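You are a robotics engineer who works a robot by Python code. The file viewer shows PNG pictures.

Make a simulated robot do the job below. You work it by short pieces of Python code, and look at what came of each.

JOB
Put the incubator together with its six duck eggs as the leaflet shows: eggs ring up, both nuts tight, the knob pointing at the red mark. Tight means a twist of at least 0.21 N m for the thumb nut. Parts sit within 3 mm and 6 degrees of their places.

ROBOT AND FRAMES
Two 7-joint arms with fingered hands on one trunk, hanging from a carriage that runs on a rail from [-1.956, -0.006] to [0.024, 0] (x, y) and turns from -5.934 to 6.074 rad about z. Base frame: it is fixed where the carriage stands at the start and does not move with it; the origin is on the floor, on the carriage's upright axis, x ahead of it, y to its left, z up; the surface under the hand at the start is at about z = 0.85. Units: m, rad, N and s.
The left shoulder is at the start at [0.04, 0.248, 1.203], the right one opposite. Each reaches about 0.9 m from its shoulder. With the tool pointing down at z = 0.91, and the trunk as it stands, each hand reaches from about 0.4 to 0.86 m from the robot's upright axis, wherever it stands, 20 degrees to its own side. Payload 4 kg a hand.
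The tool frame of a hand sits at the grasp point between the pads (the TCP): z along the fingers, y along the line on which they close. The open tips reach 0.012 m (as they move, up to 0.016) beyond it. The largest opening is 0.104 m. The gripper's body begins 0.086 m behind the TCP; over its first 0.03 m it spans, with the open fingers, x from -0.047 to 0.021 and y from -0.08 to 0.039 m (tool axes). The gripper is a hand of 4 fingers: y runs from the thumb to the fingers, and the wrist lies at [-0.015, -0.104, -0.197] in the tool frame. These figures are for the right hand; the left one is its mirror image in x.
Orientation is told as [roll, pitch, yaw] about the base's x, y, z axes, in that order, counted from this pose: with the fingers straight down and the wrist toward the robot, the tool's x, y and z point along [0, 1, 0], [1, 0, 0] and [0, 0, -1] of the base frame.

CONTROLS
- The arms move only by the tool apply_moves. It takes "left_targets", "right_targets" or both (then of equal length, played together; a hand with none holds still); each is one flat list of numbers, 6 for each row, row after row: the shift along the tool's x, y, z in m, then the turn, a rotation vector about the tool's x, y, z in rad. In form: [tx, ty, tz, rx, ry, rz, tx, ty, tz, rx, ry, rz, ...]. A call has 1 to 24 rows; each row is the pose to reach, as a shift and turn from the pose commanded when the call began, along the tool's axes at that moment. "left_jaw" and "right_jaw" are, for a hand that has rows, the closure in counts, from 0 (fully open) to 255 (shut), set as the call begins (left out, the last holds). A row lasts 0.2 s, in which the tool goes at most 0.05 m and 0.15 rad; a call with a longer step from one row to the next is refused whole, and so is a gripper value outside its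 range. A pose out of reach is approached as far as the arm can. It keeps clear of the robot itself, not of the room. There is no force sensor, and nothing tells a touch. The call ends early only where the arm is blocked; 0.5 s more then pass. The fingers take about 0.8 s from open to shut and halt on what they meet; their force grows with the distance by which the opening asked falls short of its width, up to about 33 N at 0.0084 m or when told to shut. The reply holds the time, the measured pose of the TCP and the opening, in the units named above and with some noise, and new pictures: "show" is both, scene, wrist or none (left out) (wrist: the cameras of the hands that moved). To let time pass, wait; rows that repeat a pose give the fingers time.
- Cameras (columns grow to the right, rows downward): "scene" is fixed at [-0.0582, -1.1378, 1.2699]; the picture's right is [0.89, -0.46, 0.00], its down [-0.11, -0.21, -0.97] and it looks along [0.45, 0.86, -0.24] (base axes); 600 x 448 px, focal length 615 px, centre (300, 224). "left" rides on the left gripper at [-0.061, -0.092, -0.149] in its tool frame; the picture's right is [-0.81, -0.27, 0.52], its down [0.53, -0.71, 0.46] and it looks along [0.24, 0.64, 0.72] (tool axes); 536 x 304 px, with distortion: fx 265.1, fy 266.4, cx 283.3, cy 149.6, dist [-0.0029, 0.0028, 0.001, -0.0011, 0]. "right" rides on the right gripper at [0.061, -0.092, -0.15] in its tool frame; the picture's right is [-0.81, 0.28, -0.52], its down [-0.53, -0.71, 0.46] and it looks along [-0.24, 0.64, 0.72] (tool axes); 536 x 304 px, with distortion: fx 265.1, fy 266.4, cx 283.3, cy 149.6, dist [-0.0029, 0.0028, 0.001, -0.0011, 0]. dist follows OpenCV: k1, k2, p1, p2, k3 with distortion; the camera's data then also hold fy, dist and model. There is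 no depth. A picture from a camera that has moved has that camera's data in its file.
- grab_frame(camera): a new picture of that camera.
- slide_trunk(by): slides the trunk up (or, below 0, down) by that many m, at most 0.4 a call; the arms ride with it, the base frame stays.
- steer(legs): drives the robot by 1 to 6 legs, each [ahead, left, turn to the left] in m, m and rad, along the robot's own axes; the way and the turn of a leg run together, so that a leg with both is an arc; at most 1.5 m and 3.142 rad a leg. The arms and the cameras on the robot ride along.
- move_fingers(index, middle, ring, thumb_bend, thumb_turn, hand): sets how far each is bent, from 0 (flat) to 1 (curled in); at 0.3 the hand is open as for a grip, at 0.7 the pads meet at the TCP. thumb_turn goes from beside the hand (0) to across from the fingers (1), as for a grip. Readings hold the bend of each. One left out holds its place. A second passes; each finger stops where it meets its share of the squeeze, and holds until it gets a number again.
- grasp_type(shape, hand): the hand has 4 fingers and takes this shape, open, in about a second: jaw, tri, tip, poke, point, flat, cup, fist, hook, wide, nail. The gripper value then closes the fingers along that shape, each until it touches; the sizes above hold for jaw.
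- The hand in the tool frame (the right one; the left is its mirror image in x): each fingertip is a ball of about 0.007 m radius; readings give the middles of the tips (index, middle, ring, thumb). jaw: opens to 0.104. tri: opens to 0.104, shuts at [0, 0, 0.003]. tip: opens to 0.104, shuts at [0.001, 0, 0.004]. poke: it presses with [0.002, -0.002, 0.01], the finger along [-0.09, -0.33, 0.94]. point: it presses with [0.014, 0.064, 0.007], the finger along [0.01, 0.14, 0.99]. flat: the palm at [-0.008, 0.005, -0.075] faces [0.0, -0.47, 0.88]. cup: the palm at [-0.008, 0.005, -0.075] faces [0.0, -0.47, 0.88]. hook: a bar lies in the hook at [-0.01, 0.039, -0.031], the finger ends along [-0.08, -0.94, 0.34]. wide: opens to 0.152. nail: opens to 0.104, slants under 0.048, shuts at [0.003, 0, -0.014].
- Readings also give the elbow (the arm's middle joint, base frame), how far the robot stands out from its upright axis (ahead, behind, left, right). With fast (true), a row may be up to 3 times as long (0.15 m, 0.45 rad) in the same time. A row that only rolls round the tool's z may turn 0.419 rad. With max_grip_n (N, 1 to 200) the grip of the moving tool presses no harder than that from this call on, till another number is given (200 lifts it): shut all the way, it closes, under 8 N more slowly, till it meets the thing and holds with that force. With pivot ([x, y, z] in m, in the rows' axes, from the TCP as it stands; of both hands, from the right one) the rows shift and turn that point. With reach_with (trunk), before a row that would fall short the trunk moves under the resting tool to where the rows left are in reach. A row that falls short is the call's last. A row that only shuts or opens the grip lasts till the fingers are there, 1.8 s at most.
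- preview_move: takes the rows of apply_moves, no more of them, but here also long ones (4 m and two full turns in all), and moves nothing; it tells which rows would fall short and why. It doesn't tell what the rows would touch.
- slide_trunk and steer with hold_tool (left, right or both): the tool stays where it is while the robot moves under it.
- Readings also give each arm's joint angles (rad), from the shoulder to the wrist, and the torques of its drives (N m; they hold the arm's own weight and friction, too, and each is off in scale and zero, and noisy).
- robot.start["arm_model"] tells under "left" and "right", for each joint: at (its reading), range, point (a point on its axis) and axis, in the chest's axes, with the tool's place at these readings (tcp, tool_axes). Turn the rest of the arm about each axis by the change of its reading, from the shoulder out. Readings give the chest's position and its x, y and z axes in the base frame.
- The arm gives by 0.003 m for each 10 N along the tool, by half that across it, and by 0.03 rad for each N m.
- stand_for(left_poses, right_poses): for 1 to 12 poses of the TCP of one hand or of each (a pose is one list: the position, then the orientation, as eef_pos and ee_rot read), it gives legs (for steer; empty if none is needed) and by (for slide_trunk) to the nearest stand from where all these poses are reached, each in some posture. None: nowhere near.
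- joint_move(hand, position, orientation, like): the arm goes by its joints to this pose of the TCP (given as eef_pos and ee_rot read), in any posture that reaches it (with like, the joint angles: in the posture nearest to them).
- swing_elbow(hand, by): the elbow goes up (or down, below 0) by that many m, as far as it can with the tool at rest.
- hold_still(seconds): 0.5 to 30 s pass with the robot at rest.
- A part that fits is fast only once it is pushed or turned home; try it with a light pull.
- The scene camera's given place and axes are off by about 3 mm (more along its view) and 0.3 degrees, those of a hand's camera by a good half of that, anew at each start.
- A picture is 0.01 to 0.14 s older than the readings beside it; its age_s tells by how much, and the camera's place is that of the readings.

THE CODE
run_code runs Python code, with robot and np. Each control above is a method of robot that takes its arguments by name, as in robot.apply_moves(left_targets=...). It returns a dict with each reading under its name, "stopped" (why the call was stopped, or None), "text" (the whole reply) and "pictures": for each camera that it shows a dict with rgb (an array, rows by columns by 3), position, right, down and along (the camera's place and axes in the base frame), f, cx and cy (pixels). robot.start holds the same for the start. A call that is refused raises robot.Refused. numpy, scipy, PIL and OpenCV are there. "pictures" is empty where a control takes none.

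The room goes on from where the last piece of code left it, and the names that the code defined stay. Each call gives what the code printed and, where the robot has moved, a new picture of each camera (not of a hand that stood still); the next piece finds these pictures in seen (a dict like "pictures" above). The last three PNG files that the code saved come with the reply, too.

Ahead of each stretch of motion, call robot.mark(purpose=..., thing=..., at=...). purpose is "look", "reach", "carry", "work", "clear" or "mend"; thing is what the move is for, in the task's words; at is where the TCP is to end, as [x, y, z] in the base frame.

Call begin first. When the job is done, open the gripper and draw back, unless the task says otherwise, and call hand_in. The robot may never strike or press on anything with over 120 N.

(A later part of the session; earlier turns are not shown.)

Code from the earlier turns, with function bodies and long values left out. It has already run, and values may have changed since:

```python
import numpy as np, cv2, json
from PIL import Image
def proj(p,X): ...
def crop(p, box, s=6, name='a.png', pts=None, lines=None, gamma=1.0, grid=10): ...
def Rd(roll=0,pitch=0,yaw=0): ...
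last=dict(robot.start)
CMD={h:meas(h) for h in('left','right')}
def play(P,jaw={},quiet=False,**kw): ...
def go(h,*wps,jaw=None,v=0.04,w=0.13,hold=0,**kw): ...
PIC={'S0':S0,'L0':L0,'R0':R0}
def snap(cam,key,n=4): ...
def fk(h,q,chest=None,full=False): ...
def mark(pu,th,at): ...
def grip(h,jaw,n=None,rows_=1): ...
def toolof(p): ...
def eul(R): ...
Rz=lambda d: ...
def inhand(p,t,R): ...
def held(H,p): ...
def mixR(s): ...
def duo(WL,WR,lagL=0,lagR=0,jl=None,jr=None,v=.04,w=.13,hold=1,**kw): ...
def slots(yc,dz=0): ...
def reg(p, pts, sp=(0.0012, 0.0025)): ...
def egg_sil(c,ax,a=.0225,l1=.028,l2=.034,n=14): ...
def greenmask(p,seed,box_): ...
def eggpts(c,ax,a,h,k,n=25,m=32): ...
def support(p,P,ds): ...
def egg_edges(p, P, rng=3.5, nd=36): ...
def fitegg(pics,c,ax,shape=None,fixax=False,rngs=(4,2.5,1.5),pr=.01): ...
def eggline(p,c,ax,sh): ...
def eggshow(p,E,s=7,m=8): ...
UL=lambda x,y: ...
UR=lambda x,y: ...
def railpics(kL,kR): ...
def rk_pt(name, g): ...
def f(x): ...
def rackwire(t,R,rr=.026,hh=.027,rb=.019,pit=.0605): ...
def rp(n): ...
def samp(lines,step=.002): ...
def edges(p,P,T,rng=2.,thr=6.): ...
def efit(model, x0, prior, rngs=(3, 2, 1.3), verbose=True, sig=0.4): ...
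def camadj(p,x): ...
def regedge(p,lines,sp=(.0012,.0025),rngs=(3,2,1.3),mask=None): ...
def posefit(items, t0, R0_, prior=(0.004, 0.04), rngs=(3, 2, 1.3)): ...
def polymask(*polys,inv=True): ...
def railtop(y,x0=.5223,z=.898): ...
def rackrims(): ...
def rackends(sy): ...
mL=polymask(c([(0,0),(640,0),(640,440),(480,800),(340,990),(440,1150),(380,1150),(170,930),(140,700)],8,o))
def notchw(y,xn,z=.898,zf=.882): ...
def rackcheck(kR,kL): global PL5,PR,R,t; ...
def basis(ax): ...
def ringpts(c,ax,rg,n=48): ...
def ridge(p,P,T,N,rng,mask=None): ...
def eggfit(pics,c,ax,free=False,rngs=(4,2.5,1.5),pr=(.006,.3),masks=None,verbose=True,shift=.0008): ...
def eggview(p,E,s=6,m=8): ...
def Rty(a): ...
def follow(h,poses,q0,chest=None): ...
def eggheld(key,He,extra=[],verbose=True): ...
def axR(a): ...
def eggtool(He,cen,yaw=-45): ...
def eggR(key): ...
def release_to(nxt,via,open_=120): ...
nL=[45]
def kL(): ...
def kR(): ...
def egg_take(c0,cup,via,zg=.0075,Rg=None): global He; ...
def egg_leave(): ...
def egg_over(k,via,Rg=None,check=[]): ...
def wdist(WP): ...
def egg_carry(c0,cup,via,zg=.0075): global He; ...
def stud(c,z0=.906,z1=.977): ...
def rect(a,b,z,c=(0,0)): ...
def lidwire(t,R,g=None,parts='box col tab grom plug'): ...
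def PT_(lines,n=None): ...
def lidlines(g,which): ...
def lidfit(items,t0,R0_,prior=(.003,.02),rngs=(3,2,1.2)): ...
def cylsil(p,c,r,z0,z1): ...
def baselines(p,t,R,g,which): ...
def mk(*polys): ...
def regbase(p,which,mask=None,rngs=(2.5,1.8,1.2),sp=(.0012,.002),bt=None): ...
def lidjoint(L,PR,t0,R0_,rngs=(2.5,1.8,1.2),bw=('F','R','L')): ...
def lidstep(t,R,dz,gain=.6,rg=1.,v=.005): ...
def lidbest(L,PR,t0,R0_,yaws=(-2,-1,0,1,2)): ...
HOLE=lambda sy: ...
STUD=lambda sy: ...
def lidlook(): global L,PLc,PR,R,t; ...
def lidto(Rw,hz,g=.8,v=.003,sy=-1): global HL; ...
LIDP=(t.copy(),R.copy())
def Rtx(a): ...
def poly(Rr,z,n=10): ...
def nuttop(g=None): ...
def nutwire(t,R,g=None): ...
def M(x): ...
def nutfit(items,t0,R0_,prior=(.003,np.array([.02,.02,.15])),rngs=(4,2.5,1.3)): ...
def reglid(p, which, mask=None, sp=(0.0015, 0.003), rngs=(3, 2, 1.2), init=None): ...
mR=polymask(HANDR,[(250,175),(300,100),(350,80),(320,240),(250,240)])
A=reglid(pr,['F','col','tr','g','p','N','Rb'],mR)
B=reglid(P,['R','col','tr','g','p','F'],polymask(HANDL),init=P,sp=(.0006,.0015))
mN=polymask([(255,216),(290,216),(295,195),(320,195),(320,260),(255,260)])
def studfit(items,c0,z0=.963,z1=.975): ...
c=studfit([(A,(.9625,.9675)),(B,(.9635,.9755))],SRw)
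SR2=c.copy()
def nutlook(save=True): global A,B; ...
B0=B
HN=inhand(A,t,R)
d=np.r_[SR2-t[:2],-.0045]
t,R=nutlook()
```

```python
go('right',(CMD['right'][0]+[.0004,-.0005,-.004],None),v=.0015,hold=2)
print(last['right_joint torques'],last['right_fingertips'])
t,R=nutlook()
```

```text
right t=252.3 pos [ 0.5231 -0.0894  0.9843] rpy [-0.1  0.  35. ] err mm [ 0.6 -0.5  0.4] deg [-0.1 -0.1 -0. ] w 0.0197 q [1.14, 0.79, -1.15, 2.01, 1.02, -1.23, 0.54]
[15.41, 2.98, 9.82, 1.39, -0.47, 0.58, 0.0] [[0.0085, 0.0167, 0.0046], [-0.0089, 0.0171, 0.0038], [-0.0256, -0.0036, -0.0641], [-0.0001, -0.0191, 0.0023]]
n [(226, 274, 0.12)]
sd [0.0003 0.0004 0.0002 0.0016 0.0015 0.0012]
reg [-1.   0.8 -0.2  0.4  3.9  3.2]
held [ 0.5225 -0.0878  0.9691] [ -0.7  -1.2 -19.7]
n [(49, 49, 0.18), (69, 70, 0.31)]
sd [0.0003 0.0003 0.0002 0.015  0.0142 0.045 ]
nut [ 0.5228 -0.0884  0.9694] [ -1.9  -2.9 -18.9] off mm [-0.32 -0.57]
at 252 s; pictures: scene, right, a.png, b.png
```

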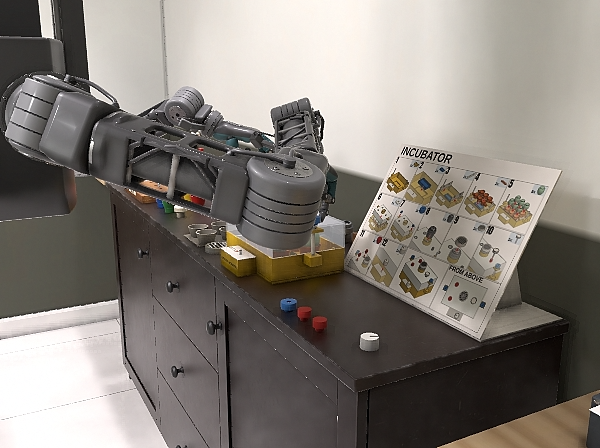

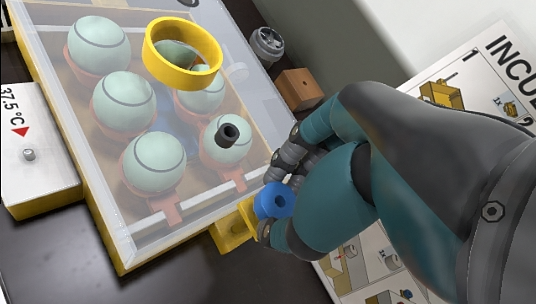

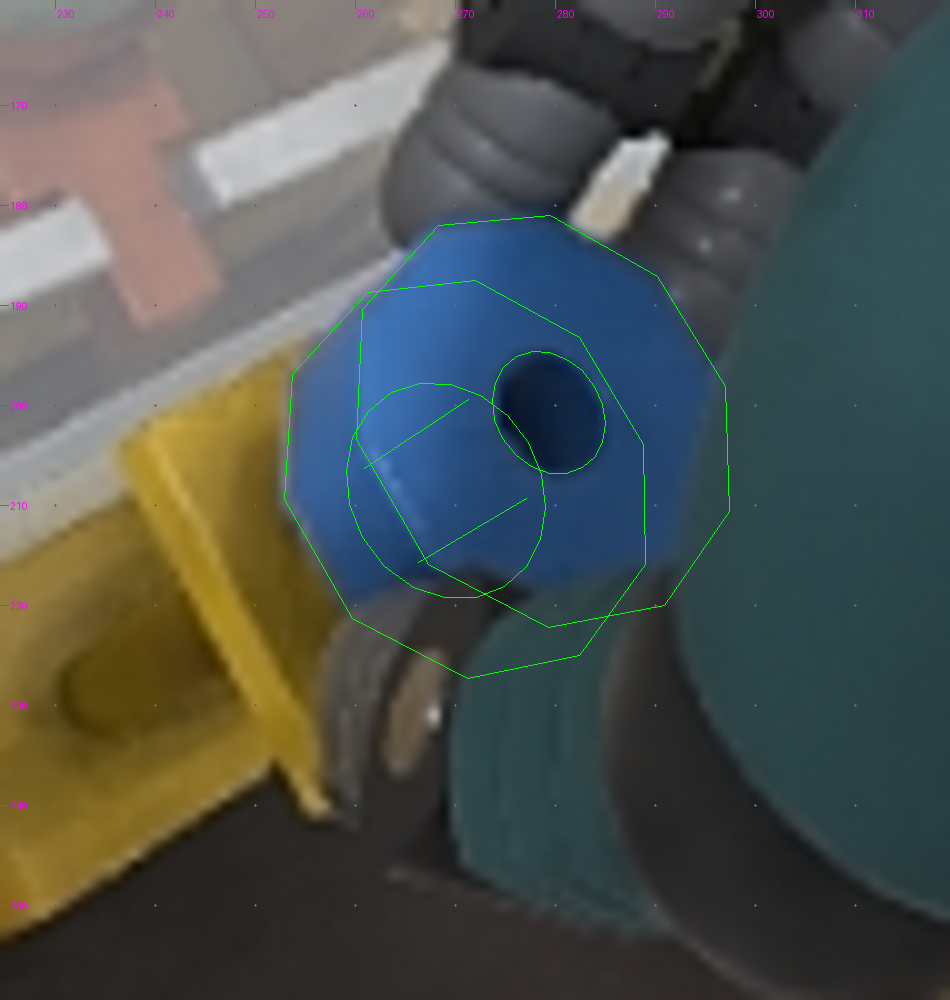

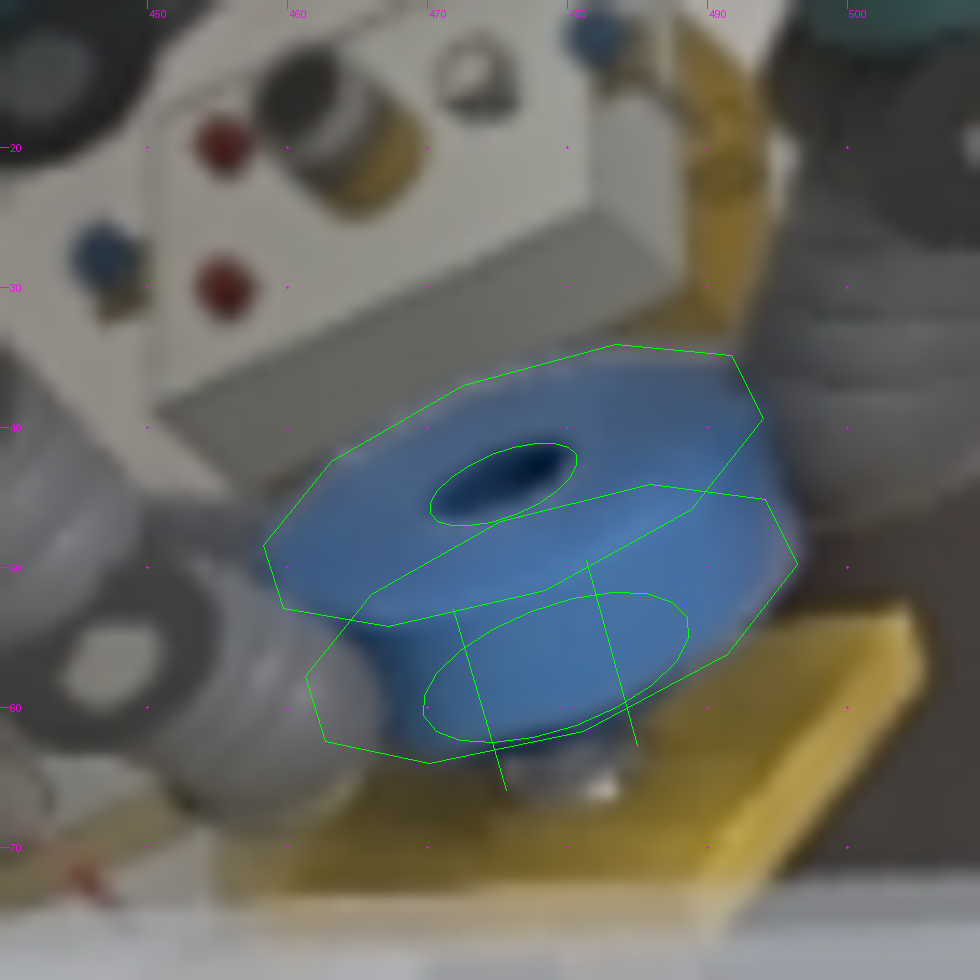

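```python
def spin(h,ax,y0,y1,z0,z1,w=.14,hold=1,jaw=None,**kw):
    n=max(1,int(np.ceil(abs(np.radians(y1-y0))/w)))
    s=np.arange(1,n+1)/n
    P_=[(np.array([ax[0],ax[1],z0+(z1-z0)*f]),Rd(0,0,y0+(y1-y0)*f)) for f in s]
    P_+=[P_[-1]]*hold
    return play({h:P_},{h:jaw},**kw)
AXR=CMD['right'][0][:2].copy(); z=CMD['right'][0][2]; print(AXR,z)
mark('work','thumb nut',(*AXR,z-.002))
go('right',((*AXR,z-.0015),None),v=.0015,quiet=True)
spin('right',AXR,35,-45,z-.0015,z-.0025,hold=2)
print(last['right_joint torques'],last['right_fingertips'])
t,R=nutlook()
crop(B,(300,0,536,150),6,'c.png')
```

```text
[ 0.5225 -0.0889] 0.9839267106015904
right t=255.4 pos [ 0.5226 -0.0898  0.9822] rpy [ -0.2  -0.1 -45.1] err mm [ 0.1 -0.9  0.8] deg [-0.2  0.1 -0.1] w 0.0208 q [1.35, 0.45, -1.41, 1.85, 0.81, -2.01, 1.99]
[17.38, 0.59, 9.29, 0.32, -0.6, -0.14, -0.07] [[0.0091, 0.0166, 0.004], [-0.009, 0.0165, 0.0029], [-0.0256, -0.0036, -0.0641], [-0.0007, -0.0194, 0.0024]]
n [(93, 295, 0.29)]
sd [0.0004 0.0005 0.0003 0.0023 0.0022 0.0021]
reg [ 1.8  1.1 -0.9 -1.1  2.3  1.2]
held [ 0.5226 -0.0884  0.9673] [ -0.8  -1.2 -99.6]
n [(49, 49, 0.35), (36, 70, 0.51)]
sd [0.0004 0.0005 0.0005 0.0175 0.0227 0.0538]
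nut [ 0.5224 -0.0883  0.9672] [ -0.7  -2.  -99.3] off mm [-0.66 -0.46]
at 255 s; pictures: scene, right, a.png, b.png, c.png
```

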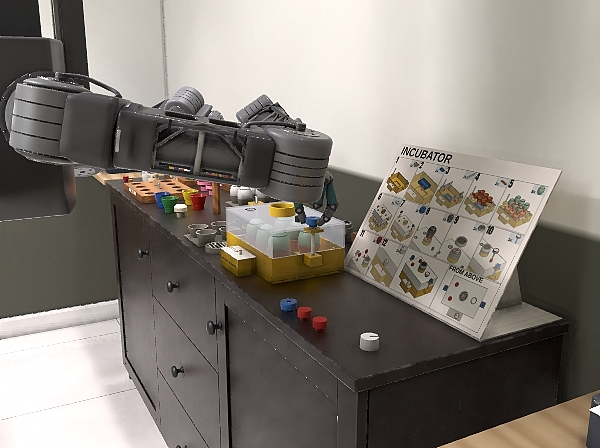

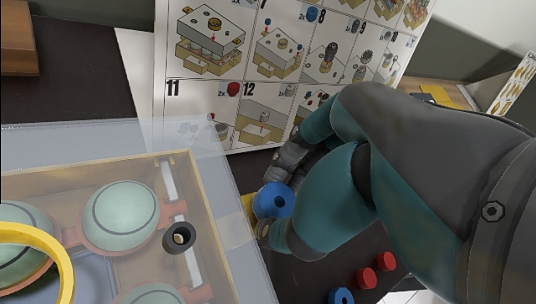

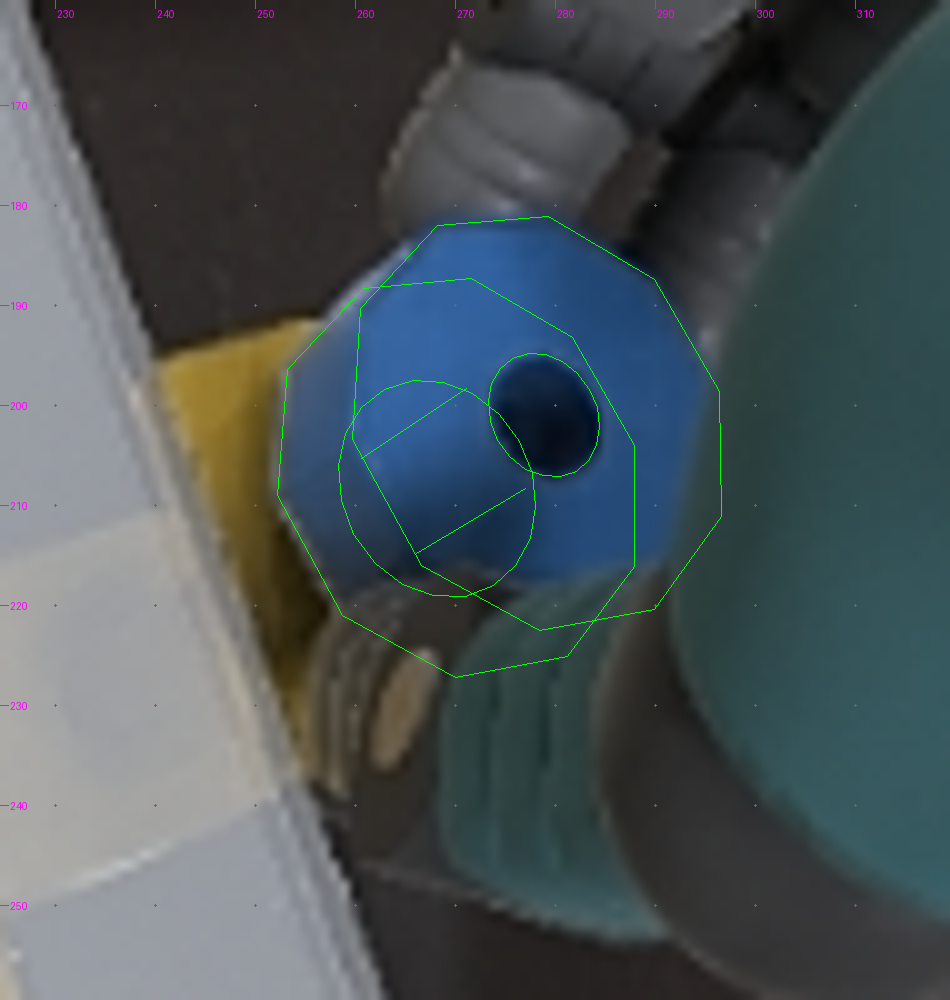

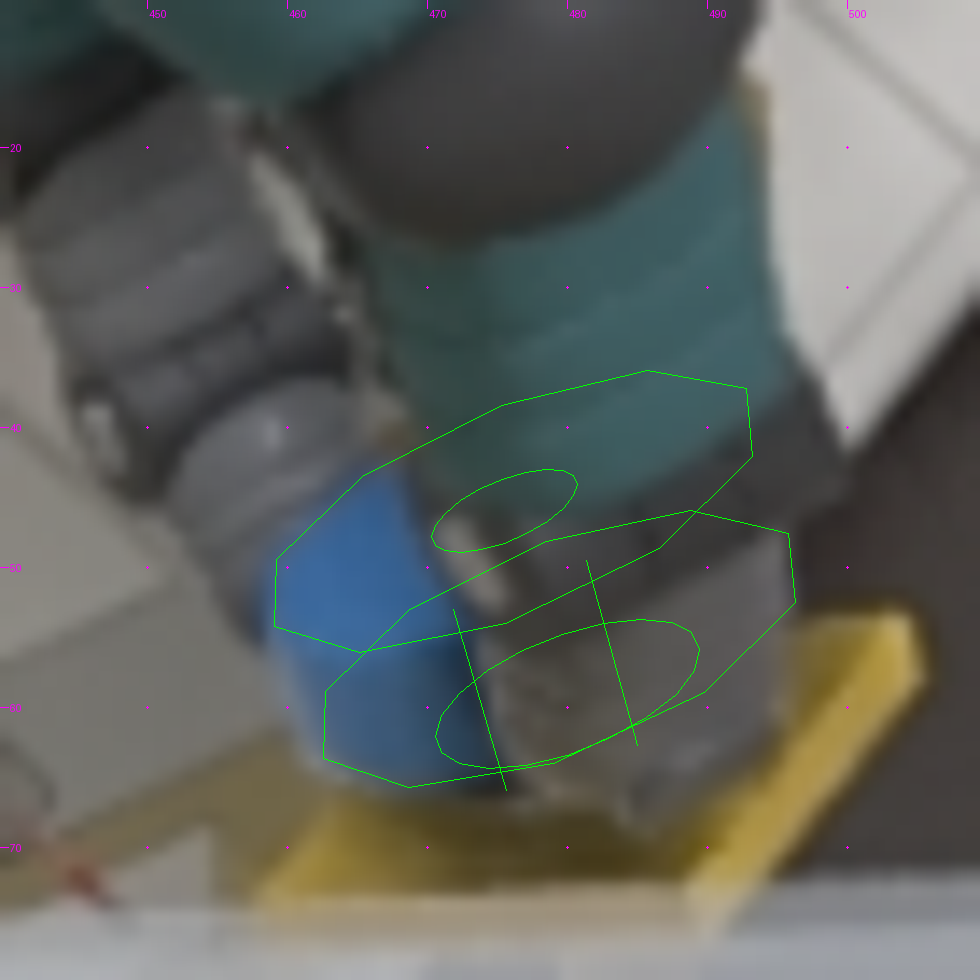

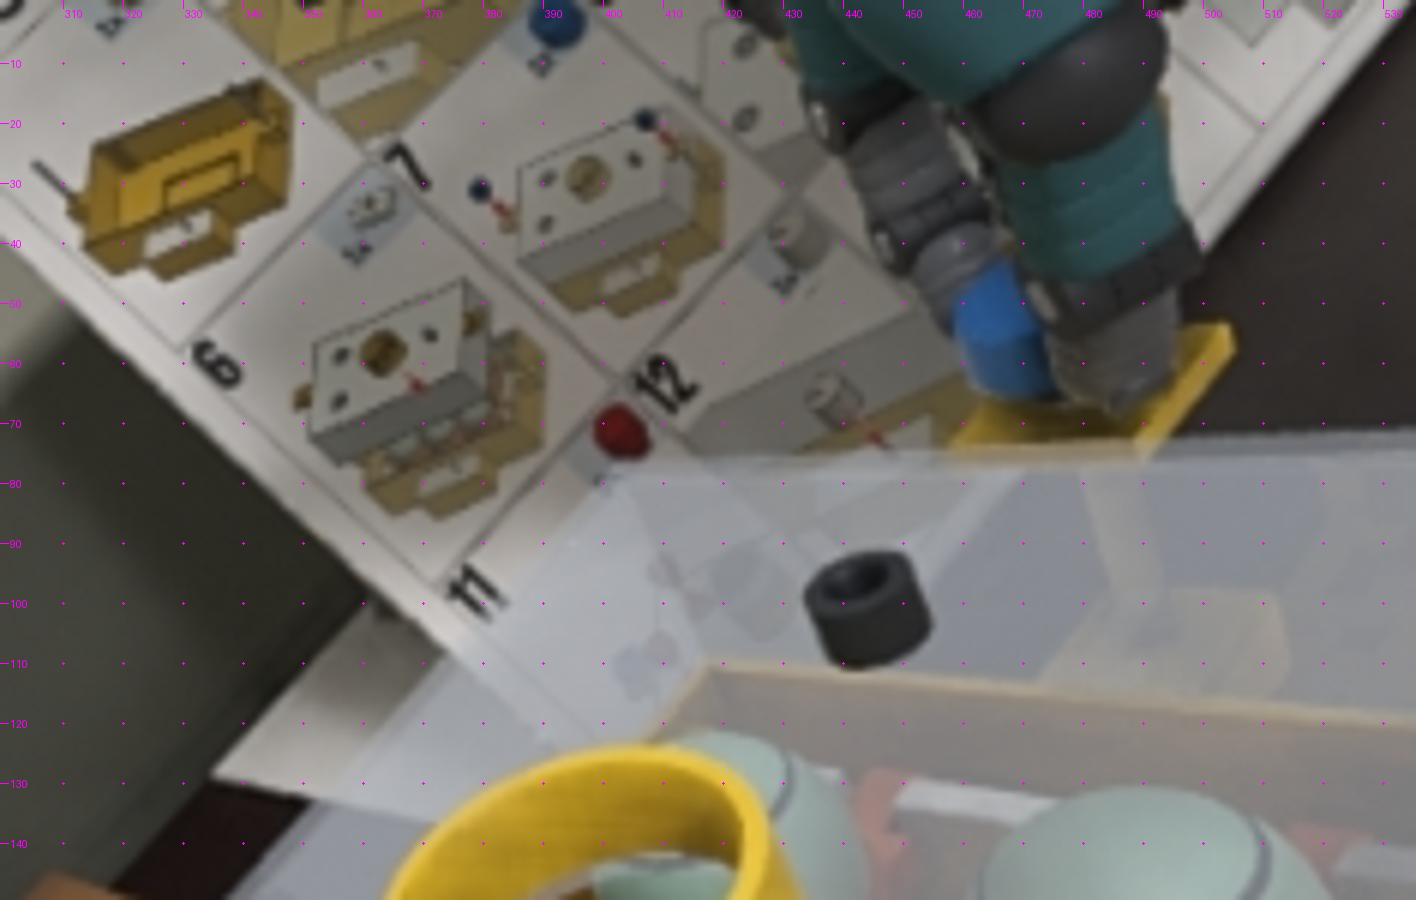

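```python
z=CMD['right'][0][2]
q0=last['right_joint angles']
out=follow('right',[((*AXR,z),Rd(0,0,y)) for y in range(-45,150,15)],q0)
for y,(q,e,a) in zip(range(-45,150,15),out):
    T,Q,pts,_=fk('right',q,full=True); print(y,q.round(2),round(e*1000,1),pts[3].round(3),pts[5].round(3))
print([k for k in last]); print(last['right_elbow'])
```

```text
-45 [ 1.39  0.45 -1.45  1.85  0.85 -1.99  2.01] 0.0 [ 0.341 -0.364  1.153] [ 0.438 -0.026  1.179]
-30 [ 1.4   0.54 -1.47  1.94  0.82 -1.83  1.81] 0.0 [ 0.331 -0.389  1.159] [ 0.425 -0.05   1.179]
-15 [ 1.41  0.63 -1.48  2.01  0.81 -1.65  1.59] 0.0 [ 0.318 -0.415  1.163] [ 0.418 -0.076  1.179]
0 [ 1.41  0.71 -1.48  2.05  0.83 -1.46  1.35] 0.0 [ 0.304 -0.437  1.166] [ 0.418 -0.104  1.179]
15 [ 1.41  0.78 -1.47  2.05  0.91 -1.28  1.07] 0.0 [ 0.29  -0.456  1.167] [ 0.426 -0.13   1.179]
30 [ 1.4   0.83 -1.46  2.02  1.04 -1.11  0.75] 0.0 [ 0.279 -0.468  1.168] [ 0.44  -0.154  1.179]
45 [ 1.39  0.85 -1.44  1.97  1.24 -1.01  0.38] 0.0 [ 0.274 -0.473  1.166] [ 0.459 -0.173  1.179]
60 [ 1.36  0.84 -1.39  1.88  1.46 -0.99 -0.03] 0.0 [ 0.275 -0.471  1.16 ] [ 0.483 -0.187  1.179]
75 [ 1.33  0.8  -1.34  1.78  1.66 -1.06 -0.41] 0.0 [ 0.282 -0.462  1.152] [ 0.51  -0.194  1.179]
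90 [ 1.31  0.74 -1.3   1.67  1.81 -1.18 -0.74] 0.0 [ 0.294 -0.446  1.146] [ 0.538 -0.193  1.179]
105 [ 1.31  0.66 -1.28  1.54  1.91 -1.34 -1.03] 0.0 [ 0.308 -0.425  1.142] [ 0.564 -0.186  1.179]
120 [ 1.32  0.58 -1.28  1.42  1.96 -1.51 -1.28] 0.0 [ 0.322 -0.401  1.143] [ 0.588 -0.172  1.179]
135 [ 1.35  0.49 -1.29  1.3   1.98 -1.67 -1.51] 0.0 [ 0.335 -0.375  1.146] [ 0.607 -0.152  1.179]
['stopped', 'text', 'time', 'left_eef_pos', 'left_ee_rot', 'left_width', 'left_shape', 'left_bend', 'left_fingertips', 'left_joint angles', 'left_joint torques', 'left_elbow', 'right_eef_pos', 'right_ee_rot', 'right_width', 'right_shape', 'right_bend', 'right_fingertips', 'right_joint angles', 'right_joint torques', 'right_elbow', 'trunk travel left (down, up)', 'robot x, y, heading', 'stands out', 'chest position', 'chest axes', 'pictures', 'arm_model', "left joints allow a turn about the tool's z of", "right joints allow a turn about the tool's z of"]
[0.3394, -0.3619, 1.1439]
at 255 s; pictures: none, as the robot has not moved
```

```python
JO=int(round(255*(1-(0.043-0.002)/0.1036))); print(JO)
mark('work','thumb nut',(*AXR,z))
play({'right':[CMD['right']]},{'right':JO},quiet=True)
spin('right',AXR,-45,135,z,z,w=.25,hold=2)
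def nutz(h,c,z0,yaw0,which=['F','col','tr','tl','g','p','N','Rb','R','Lt'],extra=None,name='a.png'):
    global A
    p=snap(h,kR() if h=='right' else kL())
    m=mR if h=='right' else mL
    A=reglid(p,which,m)
    P_,T_=PT_(nuttop()); t0=np.array([*c,z0]); R0=Rz(yaw0)
    mk=mN if h=='right' else mNL
    k=mk(proj(A,t0+P_@R0.T)); P_,T_=P_[k],T_[k]
    def M(x):
        R=Rz(np.degrees(x[3]))@R0; return [(A,t0+x[:3]+P_@R.T,T_@R.T)]
    x=efit(M,np.zeros(4),[.0003,.0003,.003,.2],(4,2.5,1.3))
    t=t0+x[:3]; yw=yaw0+np.degrees(x[3]); print('nut',t,'yaw',round(yw,1),'tool',toolof(A)[0],'cmd',CMD[h][0])
    u=proj(A,t[None])[0]
    crop(A,(u[0]-50,u[1]-60,u[0]+60,u[1]+50),9,name,lines=nutwire(t,Rz(yw))+lidwire(*LIDP,parts='tab'))
    return t,yw
t,yw=nutz('right',SR2,.967,-99.5)
```

```text
154
right t=260.3 pos [ 0.5227 -0.0888  0.9808] rpy [ -0.1  -0.1 135. ] err mm [ 0.2  0.1 -0.6] deg [0.2 0.  0. ] w 0.0412 q [1.37, 0.49, -1.32, 1.3, 2.01, -1.66, -1.52]
n [(64, 76, 0.17)]
sd [0.0006 0.0008 0.0004 0.0025 0.0023 0.0021]
reg [-0.  -1.1  0.5  1.2  1.5  2.9]
n [(48, 48, 0.19)]
sd [0.0002 0.0003 0.0004 0.0591]
nut [ 0.5229 -0.0879  0.9675] yaw -98.0 tool [ 0.5221 -0.0872  0.9797] cmd [ 0.5225 -0.0889  0.9814]
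at 260 s; pictures: scene, right, a.png
```

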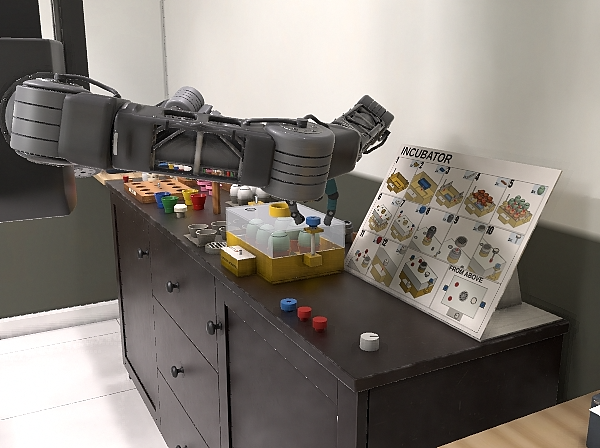

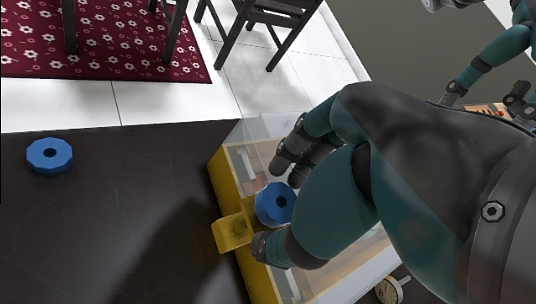

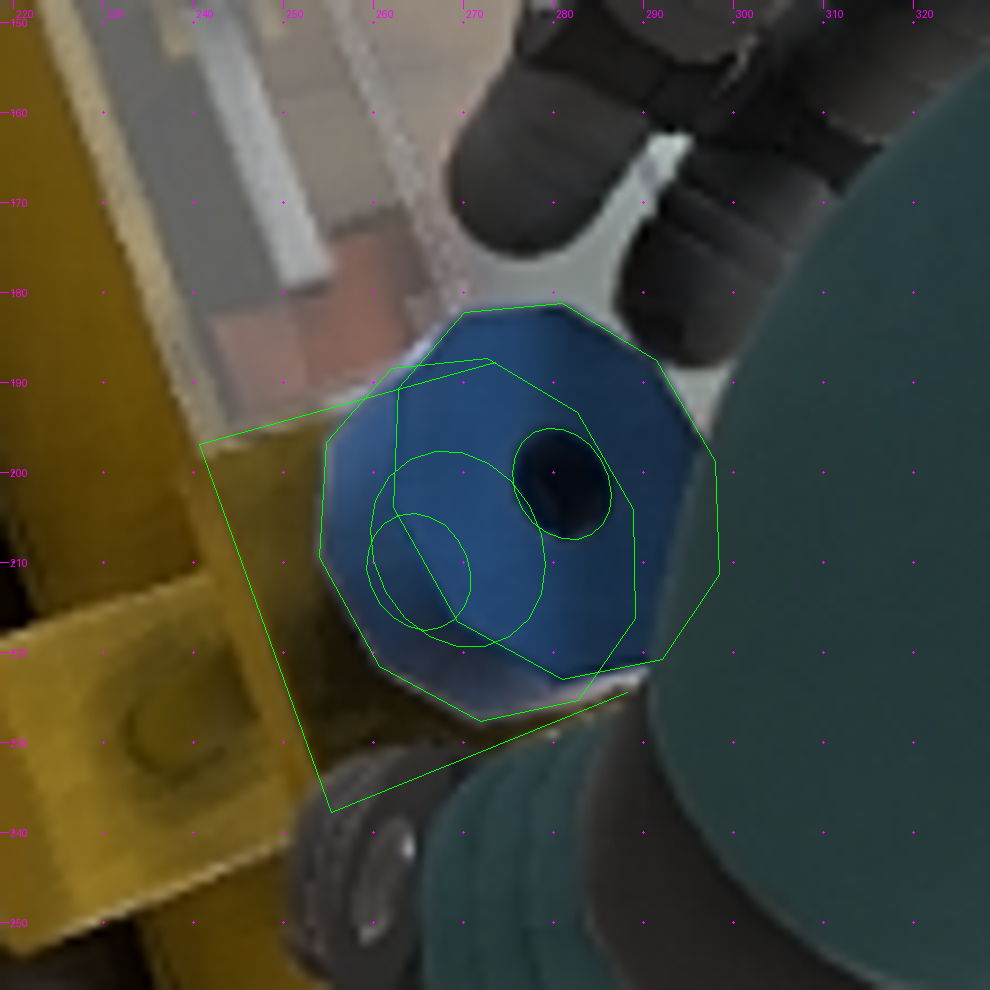

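```python
grip('right',255,14)
spin('right',AXR,135,-45,z,z-.0017,w=.2,hold=2)
print(last['right_joint torques'],last['right_fingertips'])
t,yw=nutz('right',SR2,.966,-98)
pl=snap('left',kL()); B=dict(B0); B['rgb']=pl['rgb']
crop(B,(440,10,510,80),14,'b.png',lines=nutwire(t,Rz(yw)),gamma=.8)
```

```text
right t=262.0 pos [ 0.5222 -0.0893  0.9807] rpy [ -0.1  -0.1 134.9] err mm [-0.3 -0.4 -0.7] deg [ 0.2 -0.  -0.1] w 0.0193 q [1.37, 0.49, -1.32, 1.3, 2.01, -1.66, -1.52]
tips [[0.0087, 0.0163, 0.0043], [-0.0093, 0.0168, 0.0039], [-0.0252, -0.0069, -0.0623], [-0.0011, -0.0192, 0.0026]] [0.62, 0.62, 0.99, 0.62, 1.0]
right t=266.2 pos [ 0.5228 -0.0883  0.982 ] rpy [ -0.1   0.2 -45.2] err mm [0.3 0.6 2.3] deg [ 0.1  0.2 -0.2] w 0.0208 q [1.49, 0.46, -1.55, 1.85, 0.94, -1.92, 2.07]
[16.3, 1.65, 8.8, -0.42, -0.75, -0.07, -0.09] [[0.0087, 0.0163, 0.0043], [-0.0082, 0.0161, 0.0041], [-0.0252, -0.0054, -0.0666], [0.0006, -0.0186, 0.0028]]
n [(111, 376, 0.19)]
sd [0.0004 0.0004 0.0002 0.0022 0.0018 0.0018]
reg [ 1.   0.5 -0.7 -1.3  1.6  3.2]
n [(49, 49, 0.36)]
sd [0.0002 0.0003 0.0004 0.0754]
nut [ 0.5228 -0.0879  0.9662] yaw -98.2 tool [ 0.5228 -0.0883  0.9792] cmd [ 0.5225 -0.0889  0.9797]
at 266 s; pictures: scene, right, a.png, b.png
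```

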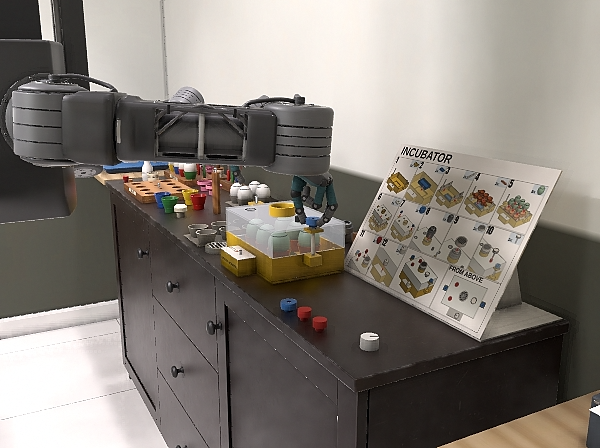

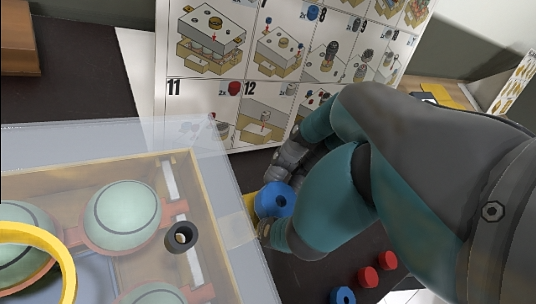

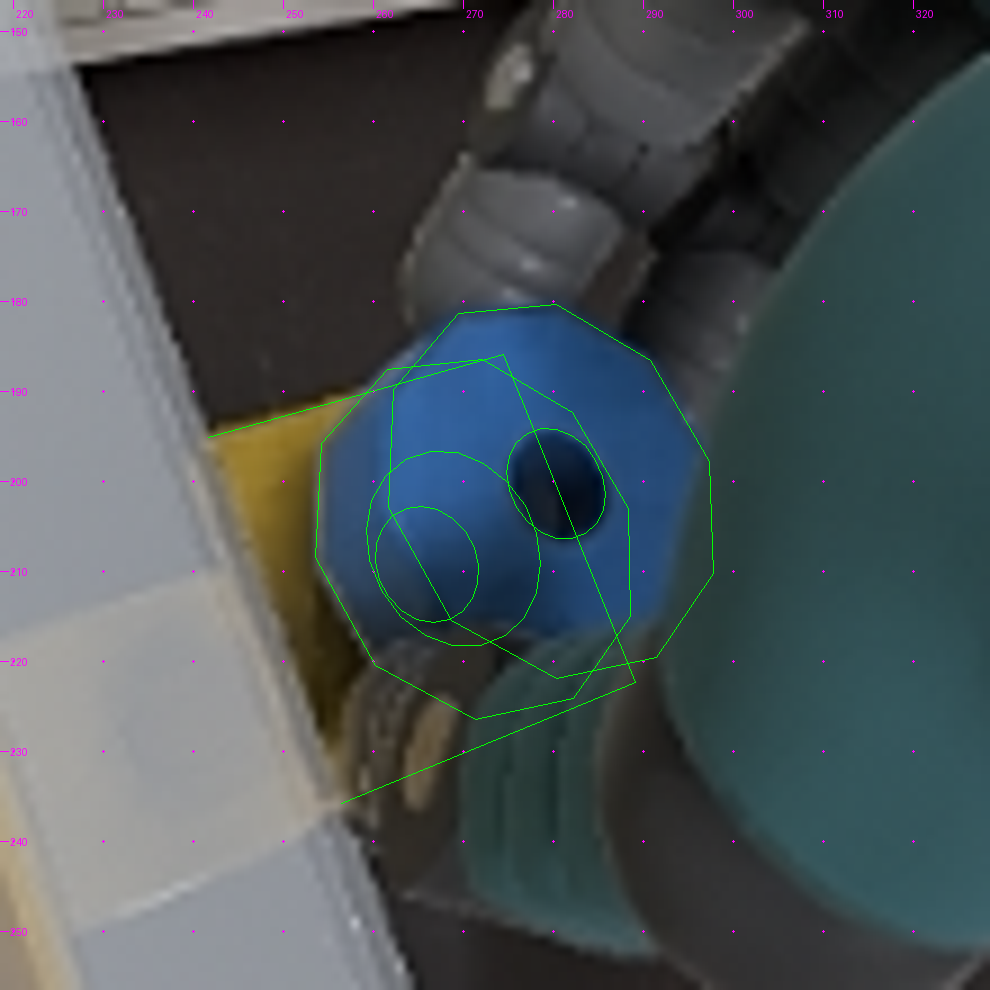

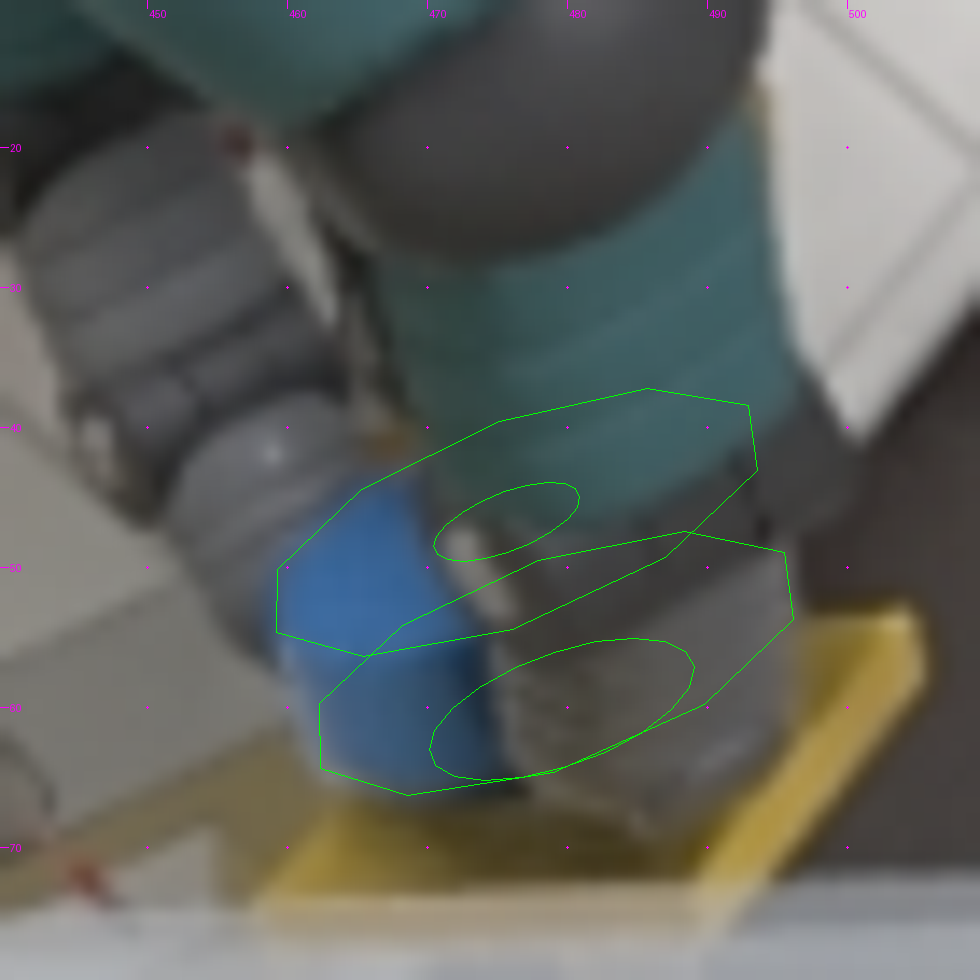

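```python
print(nL)
k1,k2='L%d'%(nL[0]-1),'L%d'%nL[0]
ims=[crop(PIC[k],(450,35,490,75),20,None,gamma=.8,grid=5) for k in (k1,k2)]
im=Image.new('RGB',(1600,800)); im.paste(ims[0],(0,0)); im.paste(ims[1],(800,0)); im.save('a.png')
for k in (k1,k2):
    I=PIC[k]['rgb'].astype(float); b=(I[...,2]-I[...,0])
    print(k,b[58:72,464:471].mean(1).round(0), b[38:48,463:467].mean(1).round(0))
print(proj(B,np.array([[.53,-.076,.970],[.53,-.076,.969]])))
```

```text
[92]
L91 [ 58.  55.  54.  54.  53.  51.  40.  18. -11. -36. -51. -58. -63. -68.] [ 0.  1.  1.  2.  7. 19. 36. 55. 72. 83.]
L92 [ 60.  57.  55.  55.  55.  53.  45.  26.  -1. -27. -45. -54. -61. -66.] [-2. -2. -3. -4. -2.  6. 21. 39. 58. 73.]
[[464.8295  65.1453]
 [465.0812  65.9382]]
at 266 s; pictures: a.png
```

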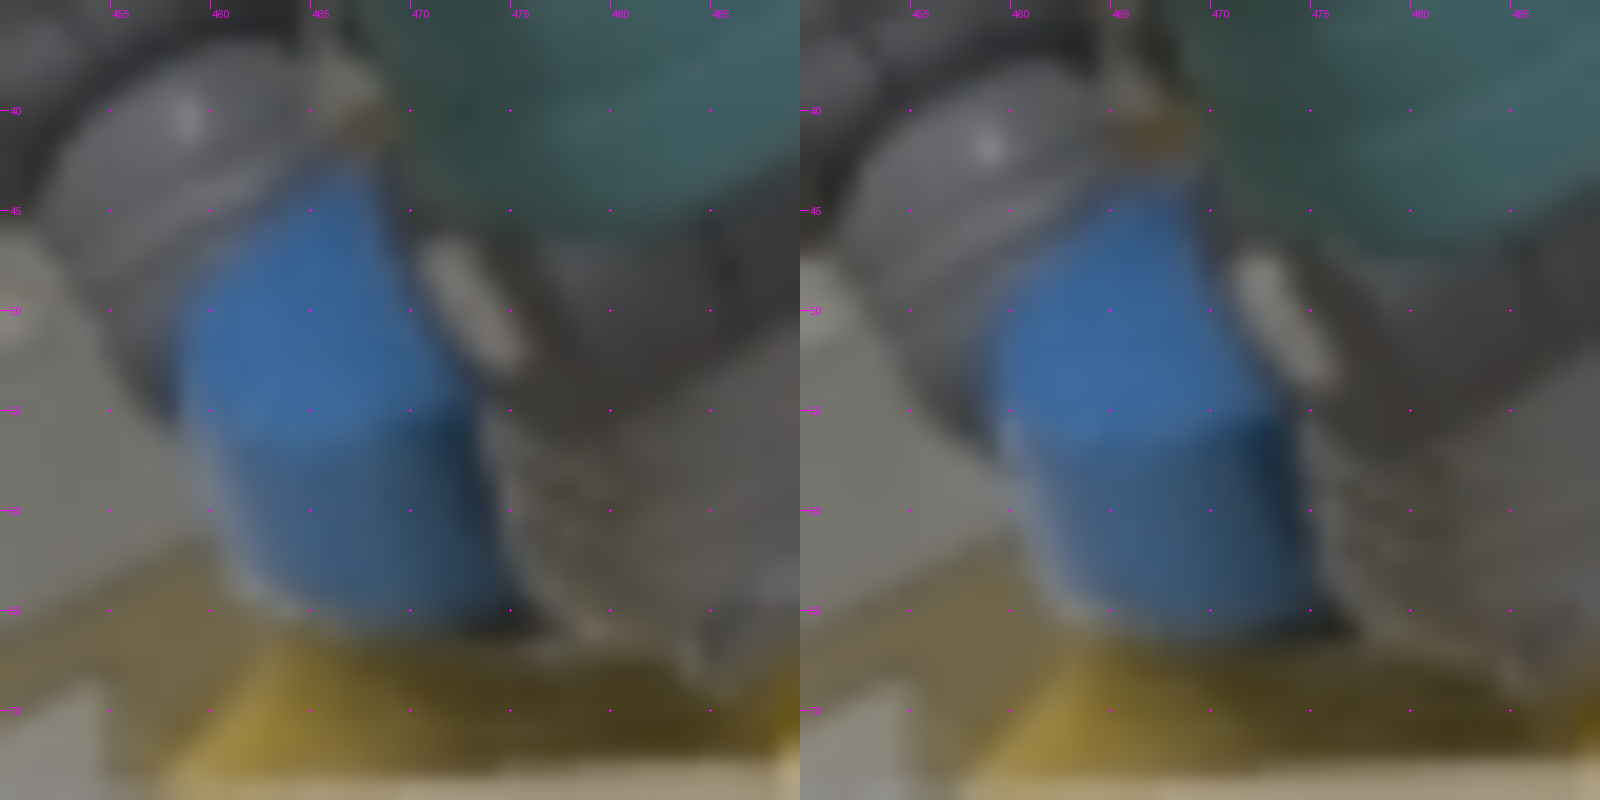

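```python
z=CMD['right'][0][2]
q0=last['right_joint angles']; print(last["right joints allow a turn about the tool's z of"])
ys=list(range(-45,190,15))
out=follow('right',[((*AXR,z),Rd(0,0,y)) for y in ys],q0)
for y,(q,e,a) in list(zip(ys,out))[-5:]:
    T,Q,pts,_=fk('right',q,full=True); print(y,q.round(2),round(e*1000,1),pts[3].round(3),pts[5].round(3))
ys=list(range(-45,-100,-9))
out=follow('right',[((*AXR,z),Rd(0,0,y)) for y in ys],q0)
for y,(q,e,a) in list(zip(ys,out)):
    T,Q,pts,_=fk('right',q,full=True); print(y,q.round(2),round(e*1000,1),pts[3].round(3),pts[5].round(3))
```

```text
[1.047, -4.712]
120 [ 1.38  0.59 -1.35  1.42  2.02 -1.47 -1.29] 0.0 [ 0.323 -0.403  1.152] [ 0.588 -0.172  1.177]
135 [ 1.4   0.5  -1.36  1.3   2.04 -1.64 -1.53] 0.0 [ 0.336 -0.377  1.154] [ 0.607 -0.152  1.177]
150 [ 1.42  0.41 -1.38  1.2   2.03 -1.79 -1.75] 0.0 [ 0.347 -0.35   1.159] [ 0.62  -0.128  1.177]
165 [ 1.44  0.33 -1.41  1.12  2.   -1.93 -1.98] 0.0 [ 0.355 -0.325  1.164] [ 0.627 -0.101  1.177]
180 [ 1.52  0.27 -1.55  1.08  2.02 -1.99 -2.24] 0.0 [ 0.361 -0.305  1.184] [ 0.627 -0.074  1.177]
-45 [ 1.49  0.47 -1.55  1.85  0.94 -1.92  2.07] 0.0 [ 0.343 -0.366  1.177] [ 0.438 -0.026  1.177]
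-54 [ 1.51  0.42 -1.56  1.79  1.   -1.99  2.2 ] 0.0 [ 0.349 -0.351  1.18 ] [ 0.449 -0.013  1.177]
-63 [ 1.58  0.37 -1.65  1.72  1.14 -1.99  2.37] 0.0 [ 0.354 -0.338  1.202] [ 0.462 -0.003  1.177]
-72 [ 1.64  0.33 -1.71  1.65  1.26 -1.99  2.51] 0.0 [ 0.357 -0.324  1.218] [0.476 0.006 1.177]
-81 [ 1.68  0.29 -1.76  1.58  1.38 -1.99  2.64] 0.0 [ 0.359 -0.311  1.23 ] [0.491 0.012 1.177]
-90 [ 1.71  0.25 -1.81  1.5   1.5  -1.99  2.76] 0.0 [ 0.36  -0.299  1.239] [0.508 0.016 1.177]
-99 [ 1.74  0.22 -1.85  1.43  1.61 -1.99  2.88] 0.0 [ 0.361 -0.289  1.244] [0.524 0.017 1.177]
at 266 s; pictures: none, as the robot has not moved
```

```python
def stroke(h,ax,yfrom,ya,yb,zn,pitch=.00125,n=14,w=.28,wb=.35):
    # let go, swing back to ya, grip, turn clockwise to yb; zn is the nut's height
    z0=CMD[h][0][2]; za=zn+.0142; dz=pitch*(ya-yb)/360
    play({h:[CMD[h]]},{h:JO},quiet=True)
    spin(h,ax,yfrom,ya,z0,za,w=wb,hold=1,quiet=True)
    r=play({h:[CMD[h]]},{h:255},quiet=True,max_grip_n=n); print('grip',r[h+'_width'],end=' ')
    r=spin(h,ax,ya,yb,za,za-dz,w=w,hold=1)
    print('   tq',r[h+'_joint torques'],r[h+'_fingertips'])
    return zn-dz
zn=.9665
mark('work','thumb nut',(*AXR,zn+.012))
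for i in range(3):
    zn=stroke('right',AXR,-45,171,-45,zn)
    t,yw=nutz('right',SR2,zn,-98)
pl=snap('left',kL()); B=dict(B0); B['rgb']=pl['rgb']
crop(B,(440,10,510,80),14,'b.png',lines=nutwire(t,Rz(yw)),gamma=.8); print(zn)
I=pl['rgb'].astype(float); b=(I[...,2]-I[...,0]); print(b[58:72,464:471].mean(1).round(0), b[38:52,463:467].mean(1).round(0))
```

```text
grip 0.0207 right t=276.0 pos [ 0.523 -0.089  0.981] rpy [ -0.1  -0.2 -45.4] err mm [ 0.5 -0.1  1. ] deg [-0.2 -0.1 -0.4] w 0.0211 q [1.63, 0.45, -1.7, 1.84, 1.06, -1.83, 2.14]
   tq [17.55, 0.58, 9.61, -0.43, -0.13, -0.8, -0.2] [[0.0091, 0.0166, 0.0041], [-0.0087, 0.0181, 0.0031], [-0.0253, -0.0037, -0.0659], [0.0009, -0.0197, 0.0034]]
n [(95, 377, 0.37)]
sd [0.0004 0.0004 0.0003 0.0023 0.0021 0.0019]
reg [ 0.5  1.3 -0.8  0.3  2.8 -1.1]
n [(46, 48, 0.27)]
sd [0.0002 0.0003 0.0004 0.0643]
nut [ 0.5231 -0.0879  0.9665] yaw -89.2 tool [ 0.5242 -0.089   0.9791] cmd [ 0.5225 -0.0889  0.9799]
grip 0.0215 right t=285.7 pos [ 0.5229 -0.0887  0.9793] rpy [  0.5  -0.1 -45.3] err mm [0.4 0.2 0.1] deg [ 0.3 -0.4 -0.3] w 0.0209 q [1.62, 0.45, -1.69, 1.84, 1.04, -1.83, 2.14]
   tq [17.01, 1.12, 8.79, -1.23, -0.31, -0.9, -0.22] [[0.0094, 0.0155, 0.0031], [-0.0076, 0.0167, 0.0042], [-0.0252, -0.0052, -0.0662], [-0.0005, -0.0199, 0.003]]
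n [(106, 377, 0.19)]
sd [0.0004 0.0004 0.0002 0.0023 0.0018 0.0017]
reg [ 1.1 -0.1 -1.   0.3  1.   2.3]
n [(47, 47, 0.33)]
sd [0.0002 0.0003 0.0005 0.0754]
nut [ 0.5228 -0.0879  0.9645] yaw -100.8 tool [ 0.5245 -0.0883  0.9782] cmd [ 0.5225 -0.0889  0.9792]
grip 0.0249 right t=295.4 pos [ 0.5211 -0.0899  0.9796] rpy [  0.1  -0.1 -45.2] err mm [-1.4 -1.   1.2] deg [-0.  -0.2 -0.2] w 0.0236 q [1.61, 0.46, -1.69, 1.85, 1.04, -1.83, 2.13]
   tq [17.37, 1.91, 8.78, -1.23, -0.65, -0.86, -0.14] [[0.0081, 0.0182, 0.0031], [-0.0091, 0.0168, 0.0022], [-0.0249, -0.0045, -0.066], [-0.0014, -0.0186, 0.0027]]
n [(110, 376, 0.17)]
sd [0.0004 0.0005 0.0002 0.0022 0.0017 0.0018]
reg [ 1.4  0.4 -0.4 -0.9  1.8  2.4]
n [(49, 49, 0.37)]
sd [0.0002 0.0003 0.0005 0.0716]
nut [ 0.5229 -0.0879  0.9639] yaw -89.0 tool [ 0.5228 -0.0887  0.9779] cmd [ 0.5225 -0.0889  0.9784]
0.9642499999999999
[ 78.  65.  57.  54.  52.  51.  49.  45.  32.   7. -21. -42. -53. -58.] [ 1.  1. -0.  0.  0.  3.  6. 10. 22. 40. 59. 74. 84. 90.]
at 295 s; pictures: scene, a.png, b.png
```

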